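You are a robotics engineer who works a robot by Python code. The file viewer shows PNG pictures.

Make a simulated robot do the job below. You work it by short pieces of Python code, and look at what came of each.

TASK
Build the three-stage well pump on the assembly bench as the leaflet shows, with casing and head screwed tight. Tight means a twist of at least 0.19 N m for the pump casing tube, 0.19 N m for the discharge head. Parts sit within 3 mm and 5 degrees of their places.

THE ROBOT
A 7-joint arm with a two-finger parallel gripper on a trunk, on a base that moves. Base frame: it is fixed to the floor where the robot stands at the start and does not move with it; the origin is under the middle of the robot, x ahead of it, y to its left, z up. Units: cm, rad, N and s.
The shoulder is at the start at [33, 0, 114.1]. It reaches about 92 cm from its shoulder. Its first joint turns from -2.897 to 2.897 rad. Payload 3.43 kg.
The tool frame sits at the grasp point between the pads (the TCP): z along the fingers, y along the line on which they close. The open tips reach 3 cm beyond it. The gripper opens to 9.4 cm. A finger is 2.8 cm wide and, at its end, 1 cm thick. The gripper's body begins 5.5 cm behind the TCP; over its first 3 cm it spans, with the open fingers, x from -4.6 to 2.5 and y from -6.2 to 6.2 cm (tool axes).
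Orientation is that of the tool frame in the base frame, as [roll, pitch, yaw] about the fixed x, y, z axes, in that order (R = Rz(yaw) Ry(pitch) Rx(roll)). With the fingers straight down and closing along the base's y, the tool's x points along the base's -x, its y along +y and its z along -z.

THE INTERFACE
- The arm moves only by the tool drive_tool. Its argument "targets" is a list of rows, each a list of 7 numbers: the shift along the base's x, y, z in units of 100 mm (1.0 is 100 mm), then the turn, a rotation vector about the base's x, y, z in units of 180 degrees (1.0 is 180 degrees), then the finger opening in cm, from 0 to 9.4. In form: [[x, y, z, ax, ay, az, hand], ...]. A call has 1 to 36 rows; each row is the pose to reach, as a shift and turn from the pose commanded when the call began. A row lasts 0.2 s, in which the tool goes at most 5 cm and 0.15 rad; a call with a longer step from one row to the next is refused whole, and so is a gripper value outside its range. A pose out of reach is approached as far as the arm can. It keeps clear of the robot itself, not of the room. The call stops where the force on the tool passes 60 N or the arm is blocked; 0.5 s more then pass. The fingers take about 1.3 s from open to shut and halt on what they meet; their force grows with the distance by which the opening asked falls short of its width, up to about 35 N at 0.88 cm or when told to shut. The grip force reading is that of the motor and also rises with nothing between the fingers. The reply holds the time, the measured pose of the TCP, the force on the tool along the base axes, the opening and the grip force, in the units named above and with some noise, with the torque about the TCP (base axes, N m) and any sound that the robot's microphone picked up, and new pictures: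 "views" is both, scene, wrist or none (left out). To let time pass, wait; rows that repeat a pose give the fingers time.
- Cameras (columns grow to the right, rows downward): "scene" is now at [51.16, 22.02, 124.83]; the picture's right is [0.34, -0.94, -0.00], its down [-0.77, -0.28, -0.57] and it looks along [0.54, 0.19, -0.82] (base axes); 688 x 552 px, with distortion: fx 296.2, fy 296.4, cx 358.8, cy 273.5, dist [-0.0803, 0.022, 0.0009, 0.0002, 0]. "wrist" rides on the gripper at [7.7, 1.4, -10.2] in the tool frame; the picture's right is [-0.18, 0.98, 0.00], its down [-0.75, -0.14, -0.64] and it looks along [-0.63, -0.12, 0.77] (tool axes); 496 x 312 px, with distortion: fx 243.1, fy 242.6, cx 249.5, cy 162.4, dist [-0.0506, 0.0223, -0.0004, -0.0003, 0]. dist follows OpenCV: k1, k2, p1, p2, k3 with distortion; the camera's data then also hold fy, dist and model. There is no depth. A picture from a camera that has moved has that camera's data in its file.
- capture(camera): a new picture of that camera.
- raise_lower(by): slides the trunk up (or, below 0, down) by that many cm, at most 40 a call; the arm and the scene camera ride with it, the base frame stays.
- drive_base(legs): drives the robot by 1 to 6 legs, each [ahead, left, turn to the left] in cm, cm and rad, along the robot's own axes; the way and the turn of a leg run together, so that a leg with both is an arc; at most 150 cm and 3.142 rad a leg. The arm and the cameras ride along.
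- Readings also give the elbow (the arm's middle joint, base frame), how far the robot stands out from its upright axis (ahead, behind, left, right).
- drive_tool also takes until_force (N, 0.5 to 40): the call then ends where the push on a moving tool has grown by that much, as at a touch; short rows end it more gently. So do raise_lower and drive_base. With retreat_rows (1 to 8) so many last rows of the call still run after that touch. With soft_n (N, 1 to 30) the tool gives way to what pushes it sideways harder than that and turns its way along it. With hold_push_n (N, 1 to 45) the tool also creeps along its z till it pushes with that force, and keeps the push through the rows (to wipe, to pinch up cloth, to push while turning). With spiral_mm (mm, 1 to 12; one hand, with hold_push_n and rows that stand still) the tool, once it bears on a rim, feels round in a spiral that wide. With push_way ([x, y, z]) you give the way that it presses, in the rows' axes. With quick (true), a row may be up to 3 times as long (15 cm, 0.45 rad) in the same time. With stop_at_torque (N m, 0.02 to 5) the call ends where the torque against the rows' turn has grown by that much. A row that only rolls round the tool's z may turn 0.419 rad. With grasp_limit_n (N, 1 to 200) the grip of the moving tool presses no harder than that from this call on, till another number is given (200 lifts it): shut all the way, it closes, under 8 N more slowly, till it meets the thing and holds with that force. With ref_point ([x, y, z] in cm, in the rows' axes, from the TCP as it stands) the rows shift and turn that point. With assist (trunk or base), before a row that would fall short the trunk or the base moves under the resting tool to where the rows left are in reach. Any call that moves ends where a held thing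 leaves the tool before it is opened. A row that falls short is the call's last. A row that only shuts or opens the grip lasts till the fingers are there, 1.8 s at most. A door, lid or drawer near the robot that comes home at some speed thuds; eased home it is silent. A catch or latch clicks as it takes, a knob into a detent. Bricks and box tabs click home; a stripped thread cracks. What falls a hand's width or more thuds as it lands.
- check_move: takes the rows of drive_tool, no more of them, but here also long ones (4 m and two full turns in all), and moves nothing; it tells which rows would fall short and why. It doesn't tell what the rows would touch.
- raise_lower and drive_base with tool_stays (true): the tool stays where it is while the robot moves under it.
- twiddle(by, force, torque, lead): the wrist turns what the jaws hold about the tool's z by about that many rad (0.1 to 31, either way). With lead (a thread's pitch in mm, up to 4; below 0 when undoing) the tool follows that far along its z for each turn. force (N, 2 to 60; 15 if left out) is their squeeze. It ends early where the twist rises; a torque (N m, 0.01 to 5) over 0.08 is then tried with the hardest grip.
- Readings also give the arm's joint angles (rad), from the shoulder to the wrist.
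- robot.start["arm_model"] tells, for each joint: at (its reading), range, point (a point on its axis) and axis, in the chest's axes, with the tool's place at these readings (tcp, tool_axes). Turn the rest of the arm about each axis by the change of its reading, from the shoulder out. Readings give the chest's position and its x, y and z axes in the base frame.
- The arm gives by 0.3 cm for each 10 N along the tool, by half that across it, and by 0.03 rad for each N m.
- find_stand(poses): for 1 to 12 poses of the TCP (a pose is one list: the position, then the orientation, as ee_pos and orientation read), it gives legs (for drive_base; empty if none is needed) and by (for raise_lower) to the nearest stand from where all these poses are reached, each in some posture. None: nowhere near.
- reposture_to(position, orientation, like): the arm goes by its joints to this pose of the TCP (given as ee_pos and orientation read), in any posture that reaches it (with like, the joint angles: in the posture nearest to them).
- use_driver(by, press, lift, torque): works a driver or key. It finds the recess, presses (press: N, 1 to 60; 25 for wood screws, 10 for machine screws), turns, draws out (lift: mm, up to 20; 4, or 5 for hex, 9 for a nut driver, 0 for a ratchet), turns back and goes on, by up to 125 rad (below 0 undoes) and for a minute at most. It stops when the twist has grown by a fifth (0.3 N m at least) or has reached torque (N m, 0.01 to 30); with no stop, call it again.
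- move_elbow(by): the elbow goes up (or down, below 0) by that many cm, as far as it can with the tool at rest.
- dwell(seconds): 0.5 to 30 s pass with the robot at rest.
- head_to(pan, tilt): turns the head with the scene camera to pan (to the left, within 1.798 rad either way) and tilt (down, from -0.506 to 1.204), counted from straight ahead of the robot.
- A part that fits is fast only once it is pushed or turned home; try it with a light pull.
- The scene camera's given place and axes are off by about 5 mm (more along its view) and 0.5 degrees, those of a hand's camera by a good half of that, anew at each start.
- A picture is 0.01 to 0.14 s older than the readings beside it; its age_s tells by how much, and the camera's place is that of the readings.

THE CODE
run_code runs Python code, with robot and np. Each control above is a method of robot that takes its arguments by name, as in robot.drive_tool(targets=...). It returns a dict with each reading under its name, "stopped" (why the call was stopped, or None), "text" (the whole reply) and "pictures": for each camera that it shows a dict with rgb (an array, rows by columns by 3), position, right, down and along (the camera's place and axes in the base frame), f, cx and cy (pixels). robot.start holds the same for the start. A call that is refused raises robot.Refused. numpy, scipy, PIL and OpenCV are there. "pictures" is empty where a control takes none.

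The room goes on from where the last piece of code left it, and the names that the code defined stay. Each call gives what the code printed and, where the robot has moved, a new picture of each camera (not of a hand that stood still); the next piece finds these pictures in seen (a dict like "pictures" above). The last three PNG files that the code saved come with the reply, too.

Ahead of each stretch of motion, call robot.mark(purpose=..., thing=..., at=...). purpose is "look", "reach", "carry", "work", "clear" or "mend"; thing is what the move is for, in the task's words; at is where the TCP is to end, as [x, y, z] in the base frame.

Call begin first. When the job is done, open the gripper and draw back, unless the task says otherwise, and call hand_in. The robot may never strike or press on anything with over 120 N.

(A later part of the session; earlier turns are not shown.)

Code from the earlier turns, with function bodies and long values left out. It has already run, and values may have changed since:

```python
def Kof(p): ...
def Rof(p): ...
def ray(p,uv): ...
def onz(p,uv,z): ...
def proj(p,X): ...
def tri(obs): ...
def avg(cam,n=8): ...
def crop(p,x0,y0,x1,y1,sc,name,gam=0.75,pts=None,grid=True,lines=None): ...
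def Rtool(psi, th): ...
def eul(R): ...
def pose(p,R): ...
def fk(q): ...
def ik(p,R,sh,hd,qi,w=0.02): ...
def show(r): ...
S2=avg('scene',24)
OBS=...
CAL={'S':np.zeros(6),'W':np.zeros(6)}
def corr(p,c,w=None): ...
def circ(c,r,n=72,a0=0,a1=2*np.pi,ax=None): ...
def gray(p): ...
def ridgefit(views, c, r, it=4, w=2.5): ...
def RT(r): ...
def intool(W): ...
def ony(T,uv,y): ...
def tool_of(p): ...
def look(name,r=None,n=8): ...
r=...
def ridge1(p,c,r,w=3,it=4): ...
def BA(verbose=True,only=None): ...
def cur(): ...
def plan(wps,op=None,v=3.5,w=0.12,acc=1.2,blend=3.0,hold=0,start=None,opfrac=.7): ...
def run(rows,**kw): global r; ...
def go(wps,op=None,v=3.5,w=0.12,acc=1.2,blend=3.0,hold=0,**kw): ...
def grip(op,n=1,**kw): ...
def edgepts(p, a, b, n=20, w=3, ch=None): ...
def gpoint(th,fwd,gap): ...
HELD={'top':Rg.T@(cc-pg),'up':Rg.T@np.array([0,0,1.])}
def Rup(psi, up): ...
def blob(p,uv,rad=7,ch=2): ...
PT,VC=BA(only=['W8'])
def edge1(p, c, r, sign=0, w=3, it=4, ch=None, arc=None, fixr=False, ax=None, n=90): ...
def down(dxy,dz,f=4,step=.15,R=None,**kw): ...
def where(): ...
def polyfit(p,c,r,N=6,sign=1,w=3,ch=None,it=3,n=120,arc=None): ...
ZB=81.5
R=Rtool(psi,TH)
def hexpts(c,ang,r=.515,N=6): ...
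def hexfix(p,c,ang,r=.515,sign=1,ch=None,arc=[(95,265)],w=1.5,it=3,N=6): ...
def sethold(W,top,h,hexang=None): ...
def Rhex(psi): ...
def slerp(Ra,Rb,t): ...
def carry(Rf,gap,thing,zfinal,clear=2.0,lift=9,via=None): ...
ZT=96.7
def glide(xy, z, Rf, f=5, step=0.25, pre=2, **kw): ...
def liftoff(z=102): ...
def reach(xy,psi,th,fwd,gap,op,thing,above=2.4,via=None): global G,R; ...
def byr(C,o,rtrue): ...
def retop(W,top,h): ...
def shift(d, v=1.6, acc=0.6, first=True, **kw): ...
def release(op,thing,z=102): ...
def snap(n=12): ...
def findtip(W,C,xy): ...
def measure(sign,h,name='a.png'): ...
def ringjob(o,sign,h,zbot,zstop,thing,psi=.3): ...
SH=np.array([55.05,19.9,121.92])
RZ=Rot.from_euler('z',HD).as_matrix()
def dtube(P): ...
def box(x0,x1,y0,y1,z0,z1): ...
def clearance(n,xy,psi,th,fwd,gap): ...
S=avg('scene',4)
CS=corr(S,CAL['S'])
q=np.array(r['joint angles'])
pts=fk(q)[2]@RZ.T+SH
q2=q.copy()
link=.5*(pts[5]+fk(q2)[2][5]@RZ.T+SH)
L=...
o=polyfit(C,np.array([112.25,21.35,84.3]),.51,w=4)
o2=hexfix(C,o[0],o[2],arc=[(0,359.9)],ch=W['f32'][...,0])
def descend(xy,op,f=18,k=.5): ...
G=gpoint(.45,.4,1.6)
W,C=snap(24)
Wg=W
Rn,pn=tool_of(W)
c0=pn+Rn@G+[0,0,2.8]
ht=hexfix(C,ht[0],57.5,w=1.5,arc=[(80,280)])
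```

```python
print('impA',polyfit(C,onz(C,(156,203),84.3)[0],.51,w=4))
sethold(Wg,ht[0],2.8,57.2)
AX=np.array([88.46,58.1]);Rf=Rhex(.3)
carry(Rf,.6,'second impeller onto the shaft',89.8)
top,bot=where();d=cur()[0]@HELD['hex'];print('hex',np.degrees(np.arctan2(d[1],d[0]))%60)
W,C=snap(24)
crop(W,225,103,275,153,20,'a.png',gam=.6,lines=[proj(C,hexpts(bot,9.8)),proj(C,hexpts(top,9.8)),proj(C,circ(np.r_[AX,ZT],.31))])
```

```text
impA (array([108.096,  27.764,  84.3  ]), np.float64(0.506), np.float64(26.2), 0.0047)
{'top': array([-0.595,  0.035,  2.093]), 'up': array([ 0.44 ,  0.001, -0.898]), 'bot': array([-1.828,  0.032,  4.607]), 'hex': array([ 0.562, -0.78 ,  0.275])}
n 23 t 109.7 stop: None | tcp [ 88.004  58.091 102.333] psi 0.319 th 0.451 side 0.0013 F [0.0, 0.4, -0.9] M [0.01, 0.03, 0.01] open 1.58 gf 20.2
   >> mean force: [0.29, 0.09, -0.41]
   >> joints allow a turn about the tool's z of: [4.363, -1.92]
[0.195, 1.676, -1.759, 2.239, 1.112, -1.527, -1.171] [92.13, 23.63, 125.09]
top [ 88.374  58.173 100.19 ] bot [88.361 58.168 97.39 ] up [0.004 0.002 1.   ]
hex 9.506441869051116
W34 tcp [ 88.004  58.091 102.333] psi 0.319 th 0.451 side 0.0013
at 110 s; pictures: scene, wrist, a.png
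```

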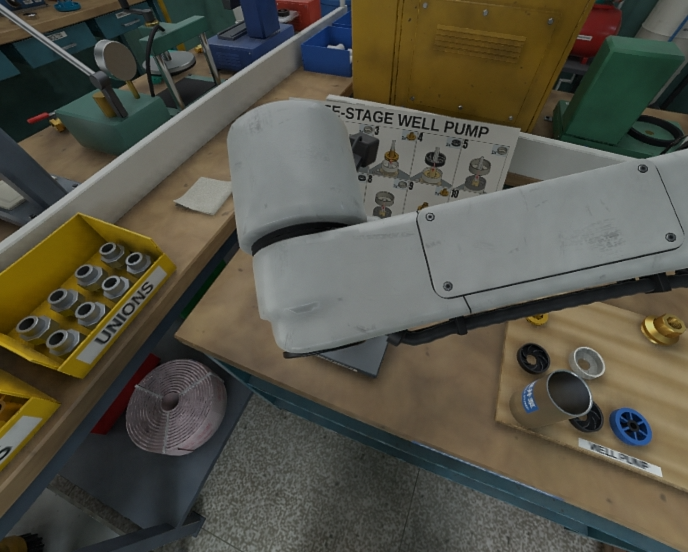

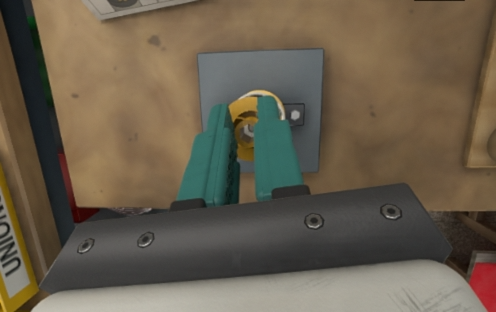

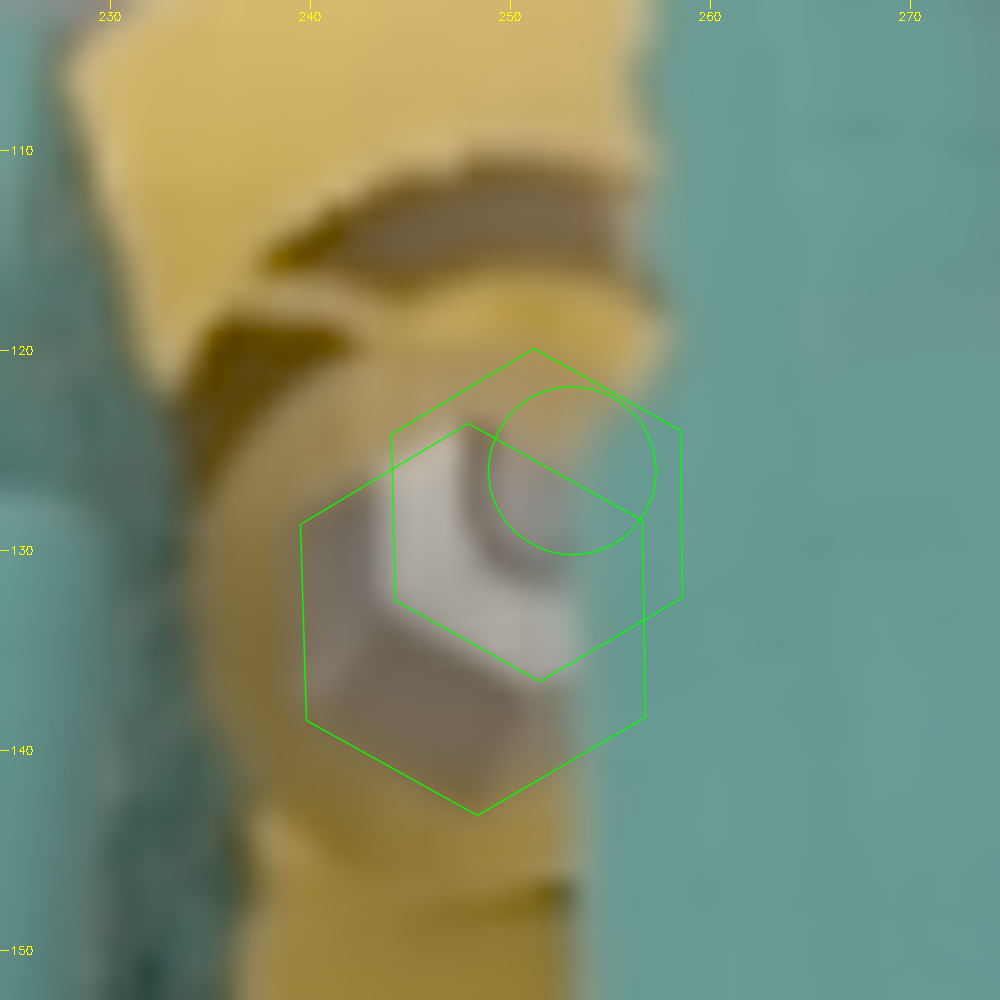

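```python
Rn,pn=cur()
glide([88.45,58.11],89.55,Rn,f=6,step=.33,pre=1)
top,bot=where()
W,C=snap(16);t=findtip(W,C,AX);print(t,byr(C,t,.312))
crop(W,205,98,285,168,12,'a.png',gam=.6,lines=[proj(C,hexpts(top,9.8)),proj(C,circ(*t[:2])),proj(C,circ(top-[0,0,2],1.27))])
```

```text
n 25 t 115.4 stop: stopped in row 25: the force on the tool changed by as much as was asked; the commanded pose now lies on the row's line, as far along as the tool got | tcp [88.192 57.966 94.874] psi 0.319 th 0.454 side 0.0018 F [-0.6, -1.2, 2.1] M [-0.01, -0.02, -0.01] open 1.58 gf 20.5
   >> joints allow a turn about the tool's z of: [4.712, -2.094]
   >> stopped in row 25: the force on the tool changed by as much as was asked; the commanded pose now lies on the row's line, as far along as the tool got
top [88.569 58.049 92.733] bot [88.565 58.046 89.933] up [0.001 0.001 1.   ]
W35 tcp [88.192 57.966 94.874] psi 0.319 th 0.454 side 0.0018
(array([88.494, 58.036, 96.7  ]), np.float64(0.31505994071720883), 0.002358213318450708) [88.516 58.027 96.803]
at 115 s; pictures: scene, wrist, a.png
```

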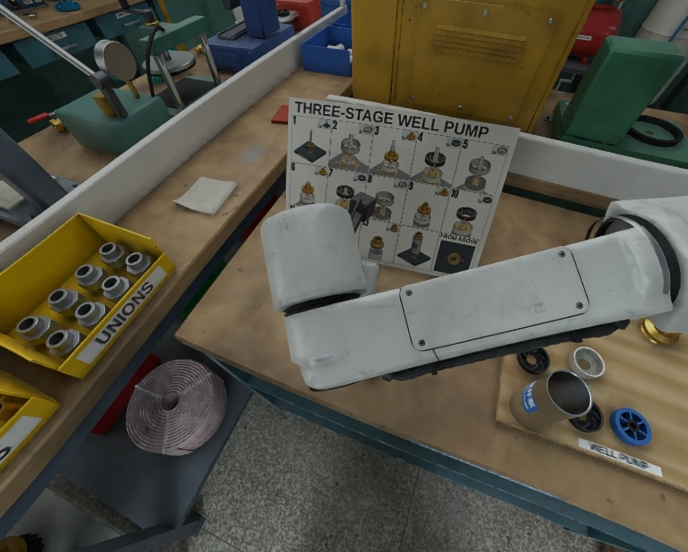

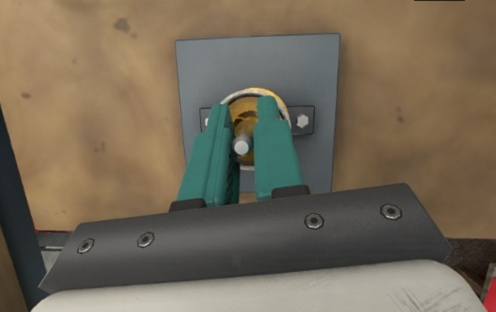

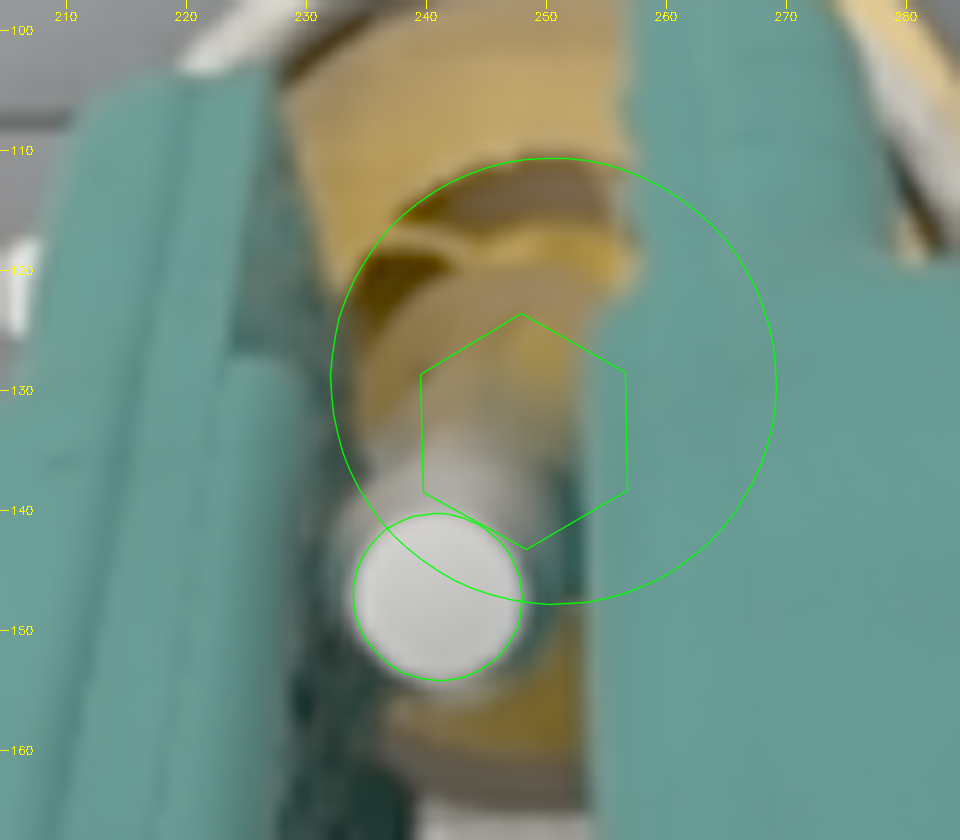

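```python
release(4.6,'second impeller')
W,C=snap(8);crop(W,200,70,320,170,7,'b.png')
Rp=Rtool(.19,-.13);tp=np.r_[98.6,26.5,ZB]-Rp@gpoint(-.13,1.4,.65)
reach([98.6,26.5],0.19,-.13,1.4,.65,6.8,'second diffuser',above=4.5,via=[(np.r_[tp[:2],101.5],Rp)])
W,C=snap(16)
o=edge1(C,np.array([98.6,26.5,82.9]),2.68,1,w=6,arc=[(0,180)]);print(o,byr(C,o,2.685))
o2=edge1(C,o[0],2.38,1,w=2.5);print(o2)
crop(W,180,70,330,190,8,'a.png',lines=[proj(C,circ(*o[:2])),proj(C,circ(*o2[:2]))])
```

```text
n 6 t 117.5 stop: None | tcp [ 88.15   58.097 101.844] psi 0.319 th 0.451 side 0.0007 F [-1.0, 0.4, 0.6] M [0.02, 0.02, -0.01] open 4.57 gf 0.0
   >> joints allow a turn about the tool's z of: [4.363, -1.92]
W36 tcp [ 88.15   58.097 101.844] psi 0.319 th 0.451 side 0.0007
n 20 t 121.6 stop: None | tcp [99.073 26.522 89.629] psi 0.195 th -0.131 side -0.0009 F [-0.4, -0.5, -0.6] M [-0.04, 0.0, -0.01] open 6.76 gf 0.0
   >> mean force: [0.25, -0.49, 0.16]
   >> joints allow a turn about the tool's z of: [5.061, -0.873]
[0.923, 1.496, -1.85, 2.051, 1.494, -1.415, -2.004] [85.29, -2.03, 118.28]
W37 tcp [99.073 26.522 89.629] psi 0.195 th -0.131 side -0.0009
(array([98.618, 26.394, 82.9  ]), np.float64(2.697416621920392), 0.004615964001836836) [98.66  26.396 82.973]
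(array([98.692, 26.413, 82.9  ]), np.float64(2.402781966058259), 0.009105928880050795)
at 122 s; pictures: scene, wrist, b.png, a.png
```

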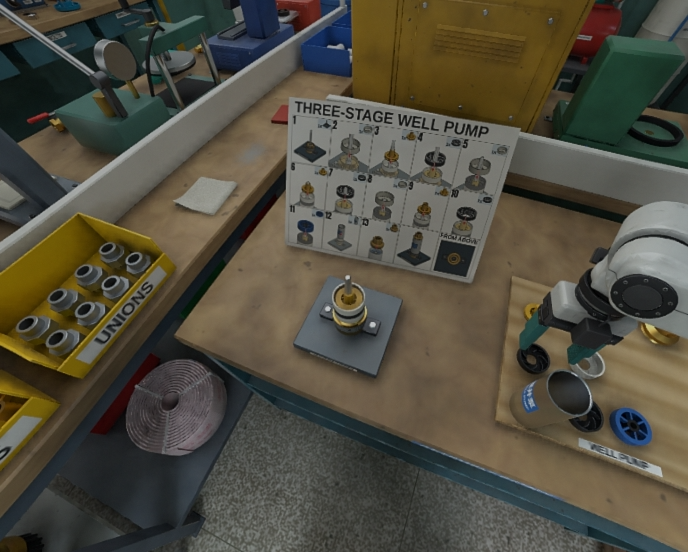

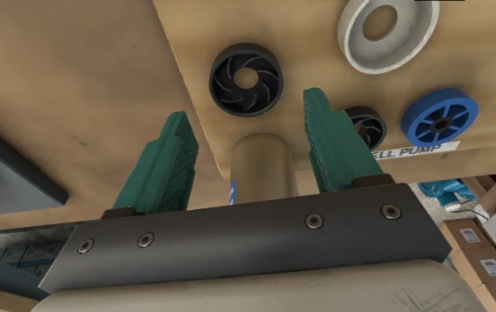

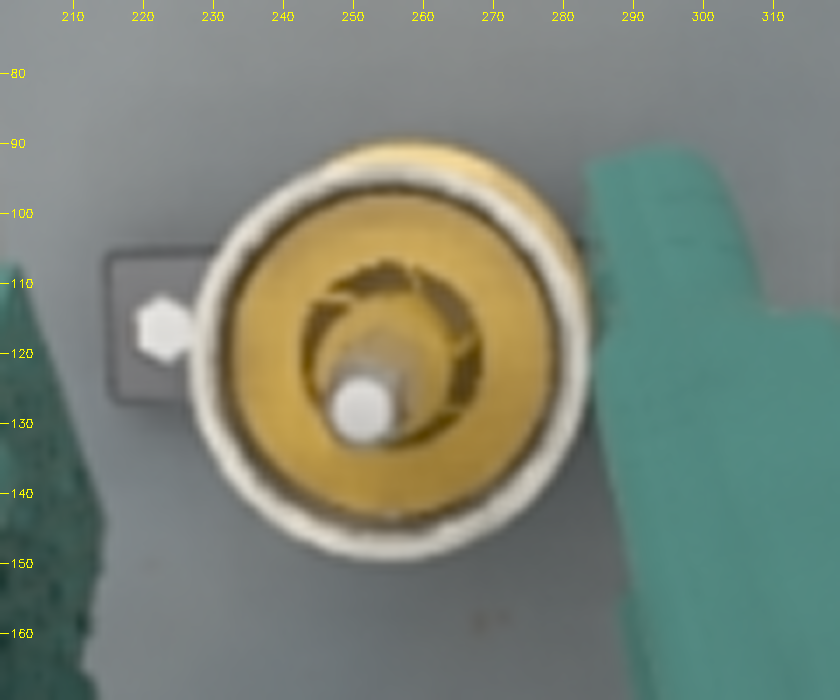

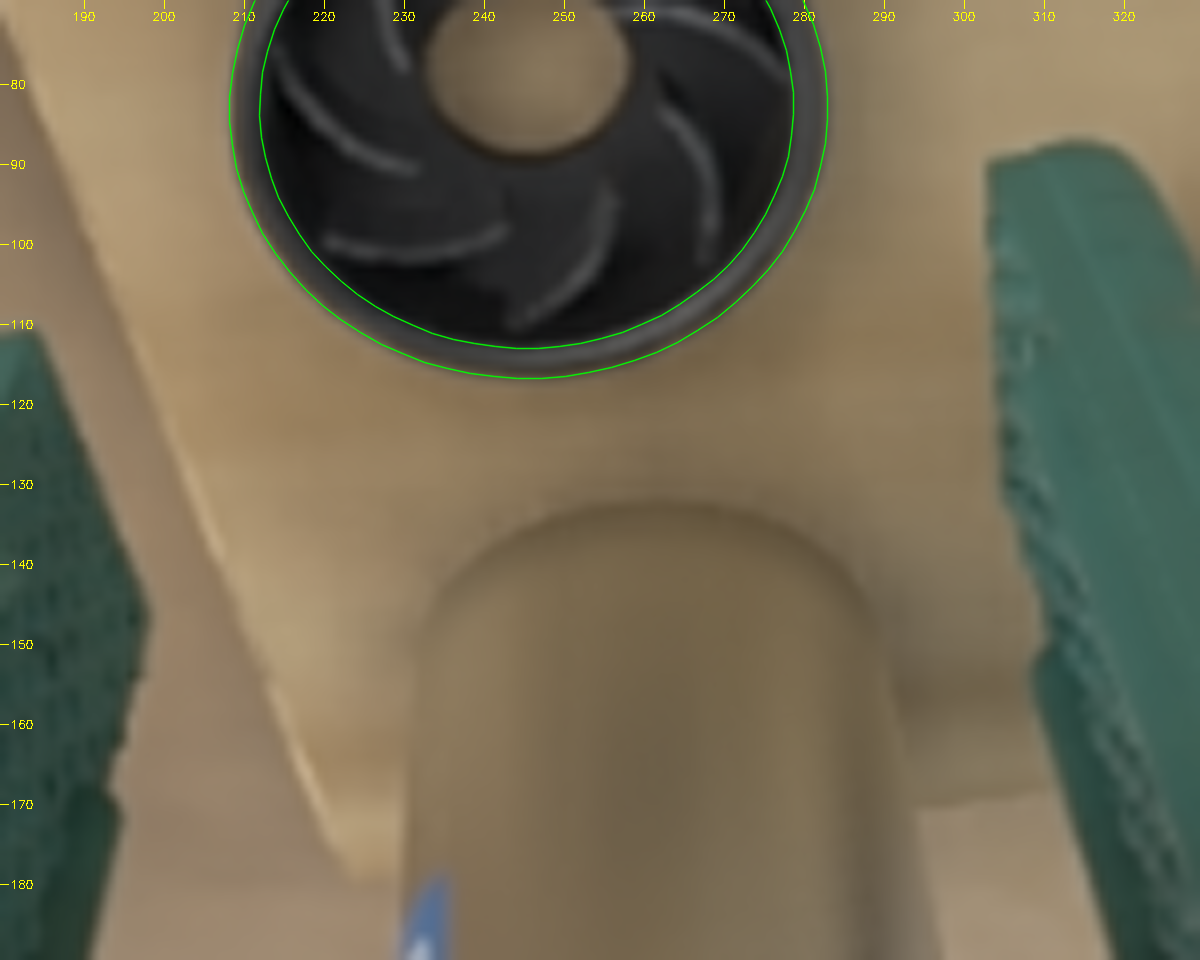

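```python
descend([98.66,26.4],6.4,18)
W,C=snap(16);Wg=W
o=edge1(C,np.array([98.66,26.4,82.92]),2.68,1,w=4,arc=[(-5,175)]);print(o,byr(C,o,2.685))
o2=edge1(C,o[0],2.4,1,w=2.5);print(o2)
o3=edge1(C,o[0]-[0,0,1.2],2.68,1,w=2.5,arc=[(190,340)]);print(o3)
o4=edge1(C,o[0],2.68,-1,w=2,arc=[(200,340)]);print(o4)
crop(W,190,60,310,170,9,'a.png',gam=.6,lines=[proj(C,circ(*o[:2])),proj(C,circ(*o3[:2]))])
```

```text
n 6 t 124.2 stop: None | tcp [99.182 26.392 84.869] psi 0.187 th -0.132 side -0.0000 F [-0.4, 0.4, 0.5] M [0.02, 0.0, -0.03] open 6.38 gf 0.0
   >> joints allow a turn about the tool's z of: [5.236, -0.873]
n 1 t 125.9 stop: None | tcp [99.158 26.355 84.872] psi 0.187 th -0.133 side -0.0004 F [-0.6, 0.2, 1.5] M [0.01, 0.0, -0.01] open 5.26 gf 15.8
   >> mean force: [-0.02, -0.08, 0.42]
   >> joints allow a turn about the tool's z of: [5.236, -0.873]
W38 tcp [99.158 26.355 84.872] psi 0.187 th -0.133 side -0.0004
(array([98.593, 26.227, 82.92 ]), np.float64(2.674992563166583), 0.007422984542477806) [98.558 26.226 82.878]
(array([98.699, 26.239, 82.92 ]), np.float64(2.379234846479959), 0.009262648398411066)
(array([98.625, 26.224, 81.72 ]), np.float64(2.6697000700099), 0.0031569730273528496)
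(array([98.721, 26.178, 82.92 ]), np.float64(2.5759037848329682), 0.009031590646353838)
at 126 s; pictures: scene, wrist, a.png
```

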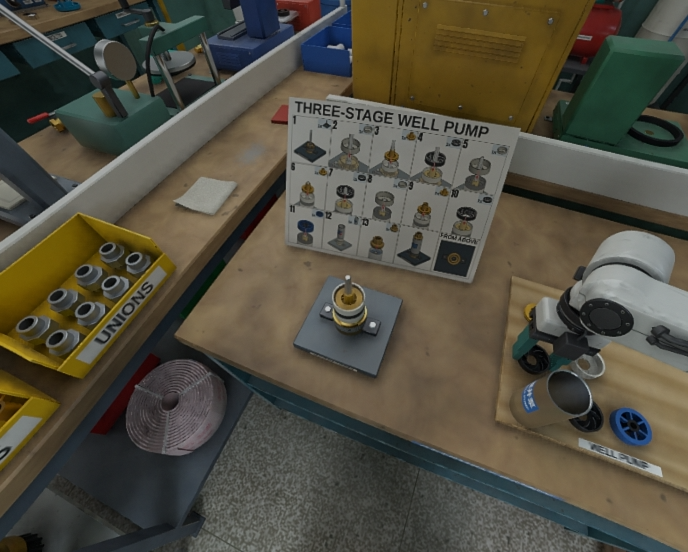

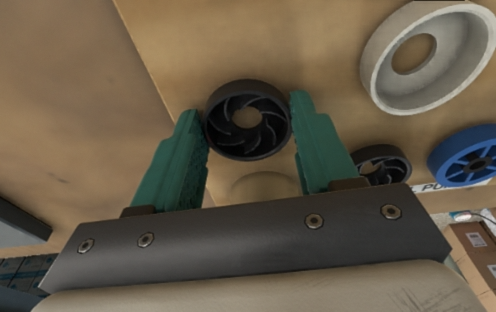

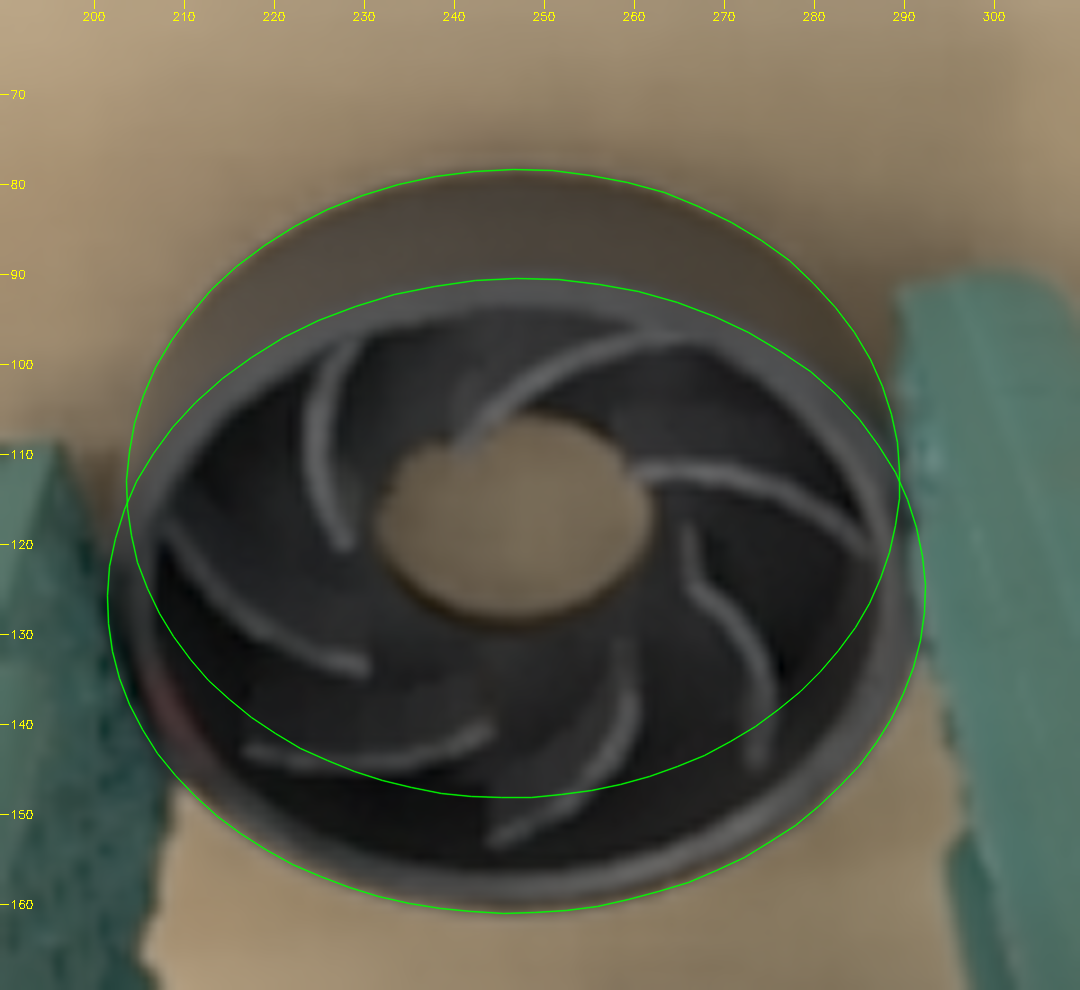

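```python
sethold(Wg,[98.60,26.225,82.91],1.45)
Rf=Rup(.19,HELD['up']);Rg,pg=cur()
carry(Rf,.5,'second diffuser onto the shaft',90.95,via=[(np.r_[pg[:2],102.5],Rg)])
top,bot=where()
W,C=snap(16)
crop(W,170,0,330,170,6,'a.png',gam=.7,lines=[proj(C,circ(top,2.685)),proj(C,circ(np.r_[AX,ZT],.31)),proj(C,circ(np.r_[AX,91.2],2.685))])
```

```text
{'top': array([-0.308,  0.025,  2.021]), 'up': array([-0.132, -0.   , -0.991]), 'bot': array([-0.116,  0.026,  3.458])}
n 20 t 130.1 stop: None | tcp [ 89.026  58.516 100.554] psi 0.187 th -0.132 side -0.0018 F [-0.2, 0.2, 0.0] M [0.0, 0.01, -0.01] open 5.26 gf 16.0
   >> mean force: [0.1, 0.11, -0.31]
   >> joints allow a turn about the tool's z of: [4.538, -1.571]
[0.169, 1.632, -1.634, 1.859, 1.745, -1.478, -1.459] [91.94, 24.65, 124.2]
top [88.469 58.389 98.591] bot [88.47  58.391 97.141] up [-0.001 -0.002  1.   ]
W39 tcp [ 89.026  58.516 100.554] psi 0.187 th -0.132 side -0.0018
at 130 s; pictures: scene, wrist, a.png
```

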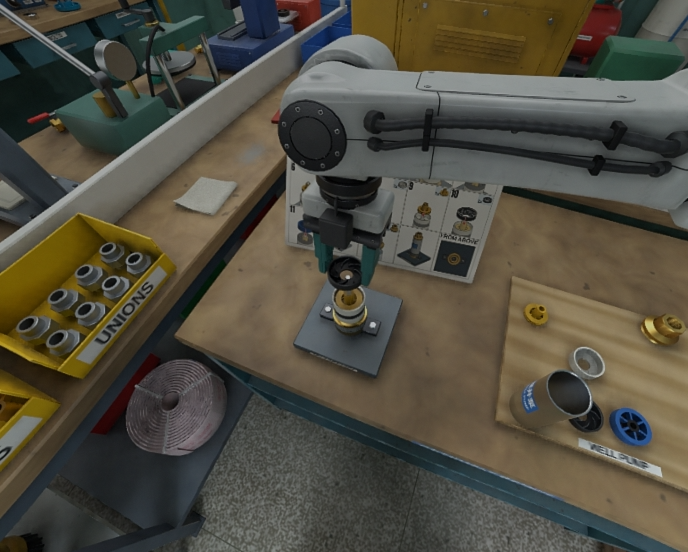

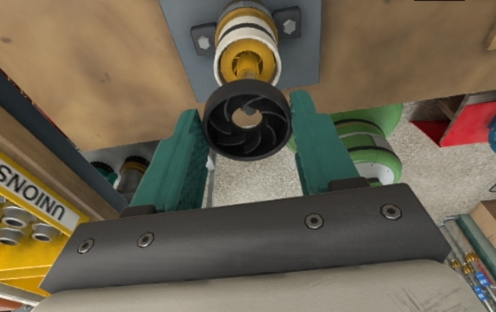

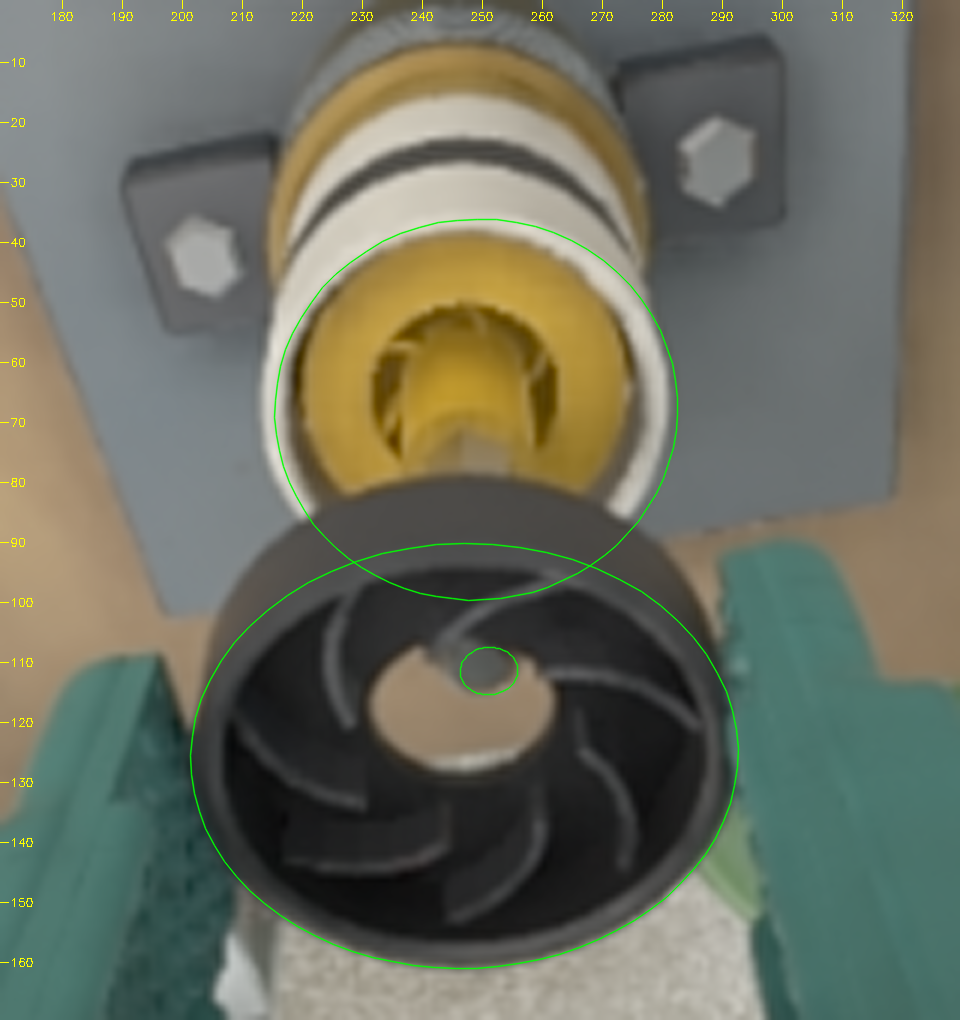

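```python
S=avg('scene',16);CS=corr(S,CAL['S'])
b1=edge1(C,np.r_[88.46,58.22,91.2],2.685,-1,arc=[(-20,30),(150,200)],fixr=True,w=2);b2=edge1(C,np.r_[88.46,58.22,91.2],2.44,1,arc=[(150,30)],w=2,ch=W['f32'][...,2]);print(b1,b2)
b3=edge1(C,np.r_[88.46,58.22,89.6],2.685,-1,arc=[(200,340)],fixr=True,w=2);b4=edge1(C,np.r_[88.46,58.22,88.4],2.685,1,arc=[(200,340)],fixr=True,w=2);print(b3,b4)
for n,uv in(('boltL',(203.5,42.3)),('boltR',(289,26.7))): print(n,onz(C,blob(W,uv,9)[0],PT[n][2]),PT[n],onz(CS,blob(S,OBS[n]['S2'],5)[0],PT[n][2]),onz(VC['S2'],blob(S2,OBS[n]['S2'],5)[0],PT[n][2]))
sb=ridge1(CS,np.r_[AX,91.2],2.57,w=2);print(sb)
sd=edge1(CS,top,2.685,1,arc=[(225,315)],w=2,fixr=True);print(sd)
sd2=edge1(CS,top-[0,0,1.2],2.685,1,arc=[(20,160)],w=2,fixr=True);print(sd2)
print('tip',onz(CS,blob(S,(347.4,277.1),3.5)[0],ZT))
crop(S,310,240,390,345,10,'a.png',lines=[proj(CS,circ(top,2.685)),proj(CS,circ(np.r_[AX,ZT],.31)),proj(CS,circ(np.r_[AX,91.2],2.685))])
```

```text
(array([88.521, 58.255, 91.2  ]), np.float64(2.685), 0.00814969082836714) (array([88.636, 58.254, 91.2  ]), np.float64(2.387768681668484), 0.013935682120893134)
(array([88.562, 58.259, 89.6  ]), np.float64(2.685), 0.0072430575204469605) (array([88.506, 58.256, 88.4  ]), np.float64(2.685), 0.00789757296709137)
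boltL [[87.913 62.586 83.969]] [87.68  62.386 83.969] [[87.688 62.402 83.969]] [[87.67  62.415 83.969]]
boltR [[89.519 54.031 84.065]] [89.142 53.732 84.065] [[89.157 53.706 84.065]] [[89.17  53.732 84.065]]
(array([88.42 , 58.091, 91.2  ]), np.float64(2.576032025078628))
(array([88.291, 58.005, 98.591]), np.float64(2.685), 0.01738375688931315)
(array([88.425, 58.25 , 97.391]), np.float64(2.685), 0.015513759333066313)
tip [[88.561 58.096 96.7  ]]
at 130 s; pictures: a.png
```

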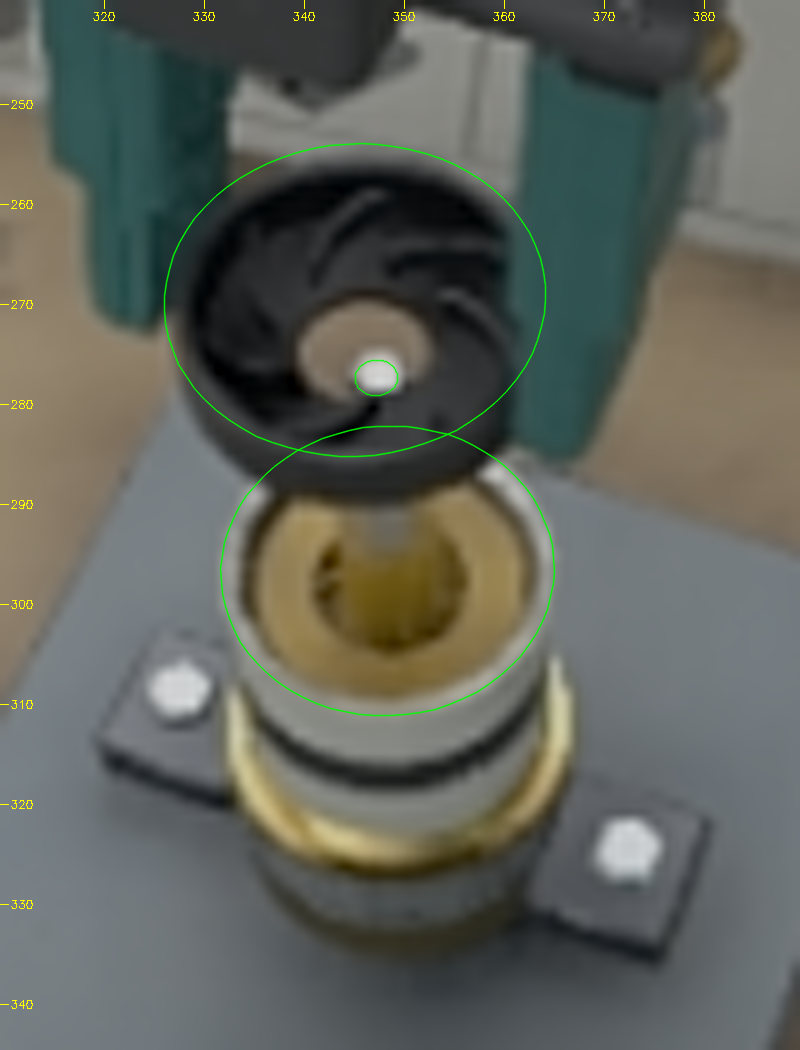

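```python
shift([.06,-.135,93.0-bot[2]],v=2,acc=.8)
def oblique(zr,name='a.png'):
    # stack axis from the front edges of the parts below; zr = rim height of the top bowl
    W,C=snap(16);Rn,pn=tool_of(W);top=pn+Rn@HELD['top'];c0=top[:2]
    a=edge1(C,np.r_[c0,zr-1.6],2.685,-1,arc=[(205,335)],fixr=True,w=3.5);b=edge1(C,np.r_[c0,zr-2.8],2.685,1,arc=[(205,335)],fixr=True,w=3.5)
    h=edge1(C,top-[0,0,1.2],2.685,1,arc=[(205,335)],fixr=True,w=2)
    print('top',top,'held edge',h,'\n stack',a,b,'\n off',.5*(a[0]+b[0])[:2]-h[0][:2])
    crop(W,185,20,310,170,7,name,gam=.7,lines=[proj(C,circ(x[0],2.685,a0=-.9,a1=1.2)) for x in(a,b,h)])
    S=avg('scene',12);CS=corr(S,CAL['S']);crop(S,310,255,390,345,10,'s.png')
    return .5*(a[0]+b[0])[:2]-h[0][:2],pn+Rn@HELD['bot'],W,C,S,CS
d,bot,W,C,S,CS=oblique(91.2)
```

```text
n 6 t 131.4 stop: None | tcp [89.082 58.16  96.378] psi 0.187 th -0.133 side -0.0010 F [-0.2, -0.1, 0.7] M [-0.03, -0.06, 0.01] open 5.26 gf 16.1
   >> joints allow a turn about the tool's z of: [4.538, -1.396]
W40 tcp [89.082 58.16  96.378] psi 0.187 th -0.133 side -0.0010
top [88.523 58.031 94.416] held edge (array([88.528, 58.032, 93.216]), np.float64(2.685), 0.005845221030964964) 
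 stack (array([88.536, 58.076, 89.6  ]), np.float64(2.685), 0.0034583615711794025) (array([88.483, 58.061, 88.4  ]), np.float64(2.685), 0.007127838844712908) 
 off [-0.019  0.037]
at 131 s; pictures: scene, wrist, a.png, s.png
```

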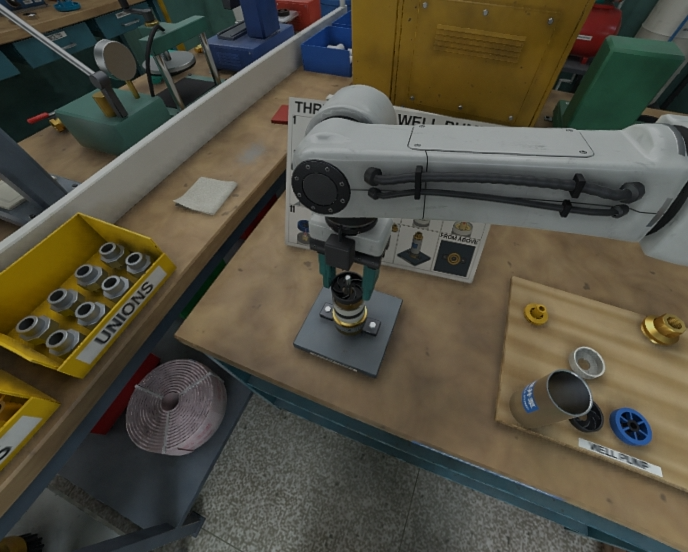

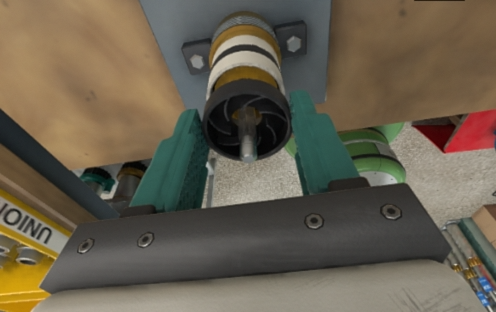

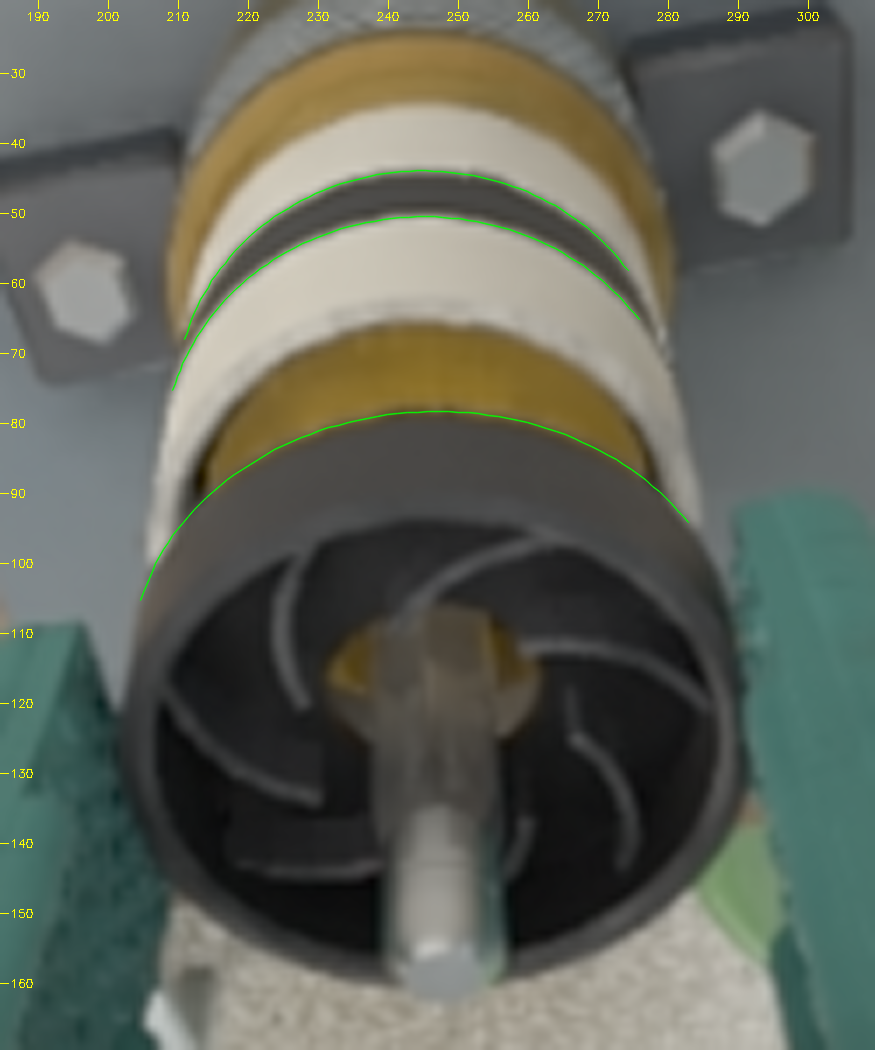

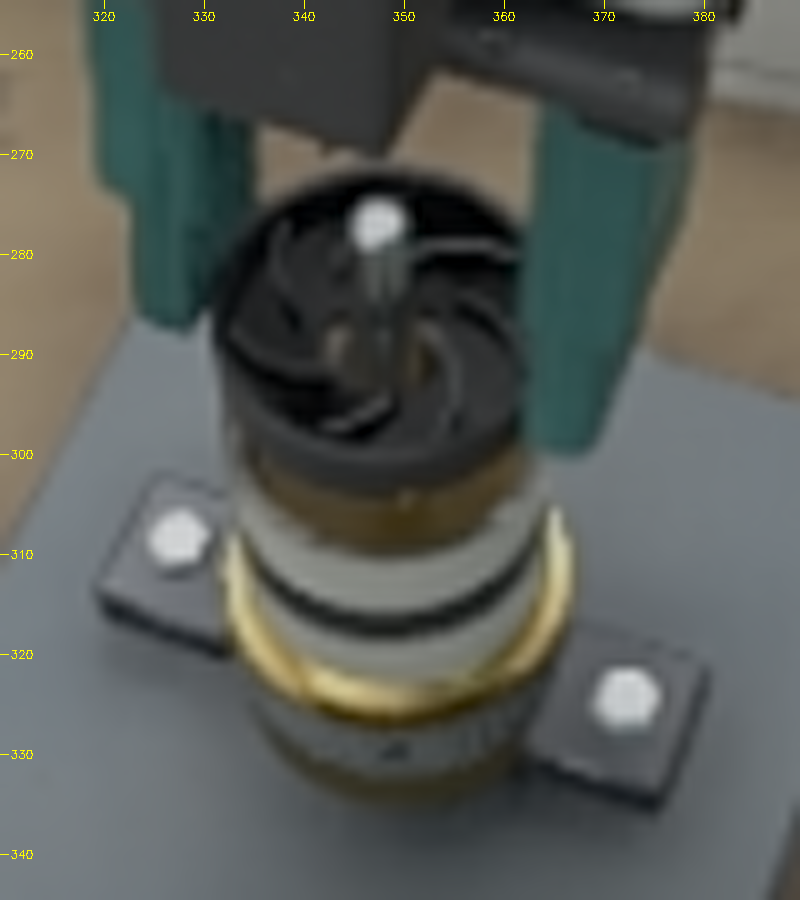

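```python
print('tip',onz(C,(247.4,158.3),ZT))
down([-.025,.03],2.55,f=4,step=.2)
d,bot,W,C,S,CS=oblique(91.2)
```

```text
tip [[88.52  58.058 96.7  ]]
n 13 t 134.5 stop: stopped in row 13: the force on the tool changed by as much as was asked; the commanded pose now lies on the row's line, as far along as the tool got | tcp [89.282 58.35  94.198] psi 0.187 th -0.131 side -0.0019 F [0.1, 0.4, 0.9] M [0.02, -0.03, 0.02] open 5.26 gf 15.8
   >> joints allow a turn about the tool's z of: [4.712, -1.396]
   >> stopped in row 13: the force on the tool changed by as much as was asked; the commanded pose now lies on the row's line, as far along as the tool got
W41 tcp [89.282 58.35  94.198] psi 0.187 th -0.131 side -0.0019
top [88.727 58.223 92.235] held edge (array([88.72 , 58.225, 91.035]), np.float64(2.685), 0.0031010882355912983) 
 stack (array([88.787, 58.257, 89.6  ]), np.float64(2.685), 0.0032861840785782803) (array([88.703, 58.264, 88.4  ]), np.float64(2.685), 0.006571470957675629) 
 off [0.025 0.036]
at 135 s; pictures: scene, wrist, a.png, s.png
```

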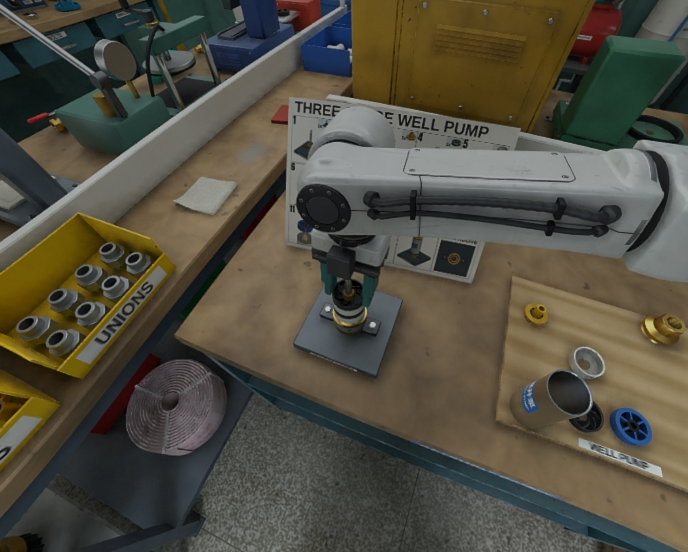

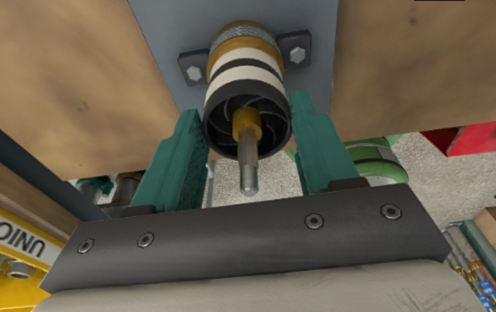

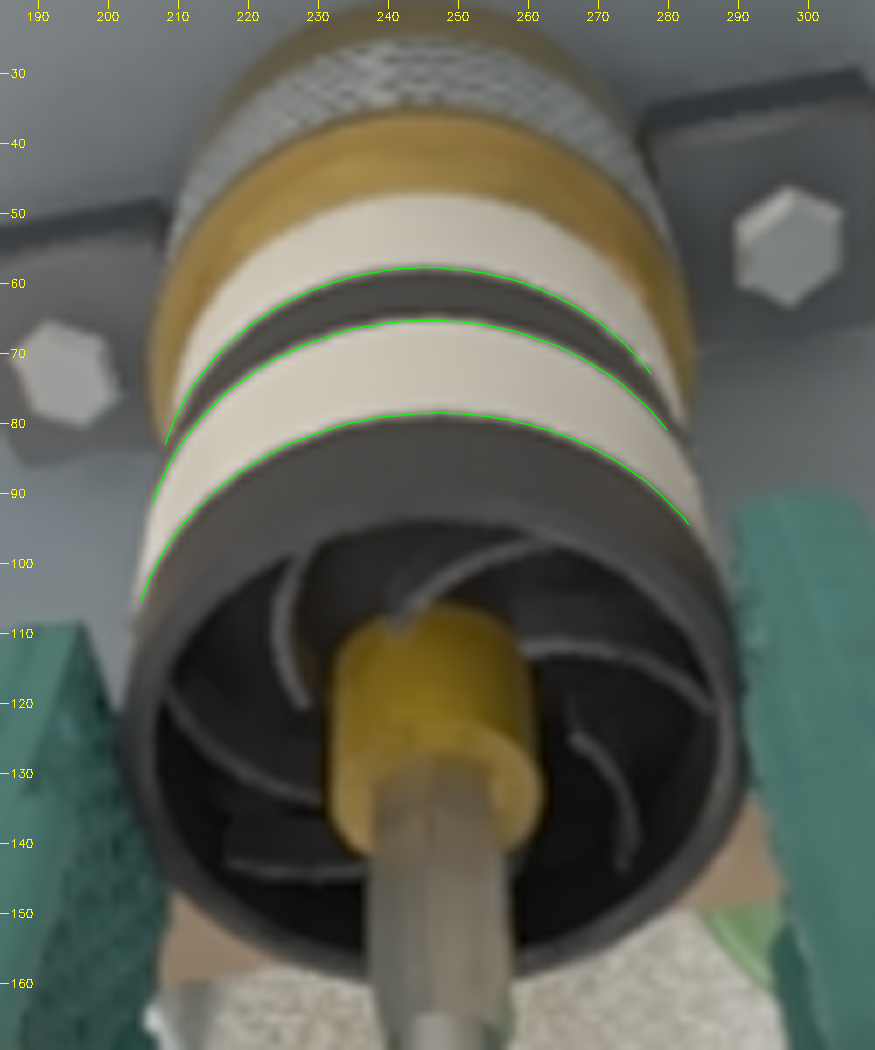

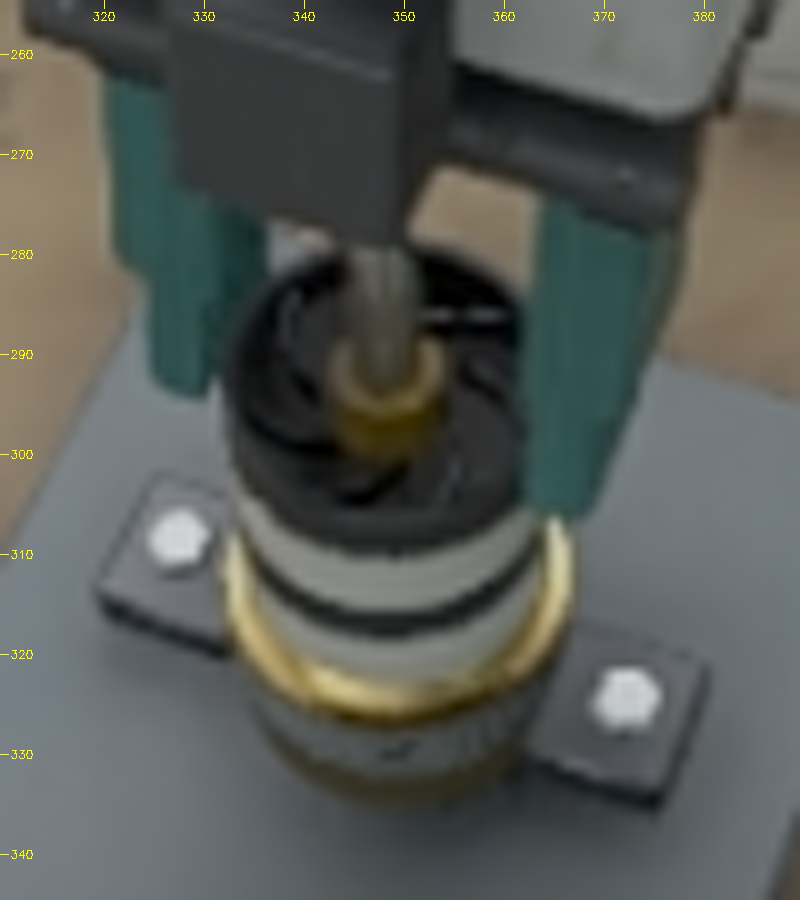

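```python
clearance('bowlL',[102.6,17.7],.48,.5,.45,.6)
release(6.6,'second diffuser')
reach([102.6,17.7],0.48,.5,.45,.6,6.6,'third stage bowl',above=2.8,via=[([101.9,17.4,102],Rtool(.48,.5))])
W,C=snap(12)
o=edge1(C,np.array([102.6,17.7,83.32]),2.68,-1,w=5,arc=[(-160,-30),(20,160)]);print(o)
crop(W,150,50,380,230,5,'a.png',lines=[proj(C,circ(*o[:2]))])
```

```text
bowlL 0.48 0.5 q [ 1.43  1.2  -2.01  2.19  0.71 -1.05 -2.46] e 0.00 forearm 10.5 wrist 14.0 body 2.9 upper 3.1 cam 11.2
n 7 t 136.8 stop: None | tcp [ 89.099  58.414 102.064] psi 0.196 th -0.133 side -0.0004 F [-0.6, -0.2, 0.4] M [-0.01, 0.01, -0.01] open 6.66 gf 0.0
   >> joints allow a turn about the tool's z of: [4.538, -1.571]
n 23 t 141.6 stop: None | tcp [102.205  17.199  88.239] psi 0.474 th 0.503 side -0.0042 F [-0.4, 0.5, 0.0] M [0.01, -0.01, 0.03] open 6.66 gf 0.1
   >> mean force: [-0.22, -0.24, 0.13]
   >> joints allow a turn about the tool's z of: [6.283, -1.571]
[1.4, 1.365, -2.033, 2.234, 0.756, -0.967, -2.34] [70.94, -12.33, 112.6]
W42 tcp [102.205  17.199  88.239] psi 0.474 th 0.503 side -0.0042
(array([102.643,  17.578,  83.32 ]), np.float64(2.6896868002331753), 0.004465253259379187)
at 142 s; pictures: scene, wrist, a.png
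```

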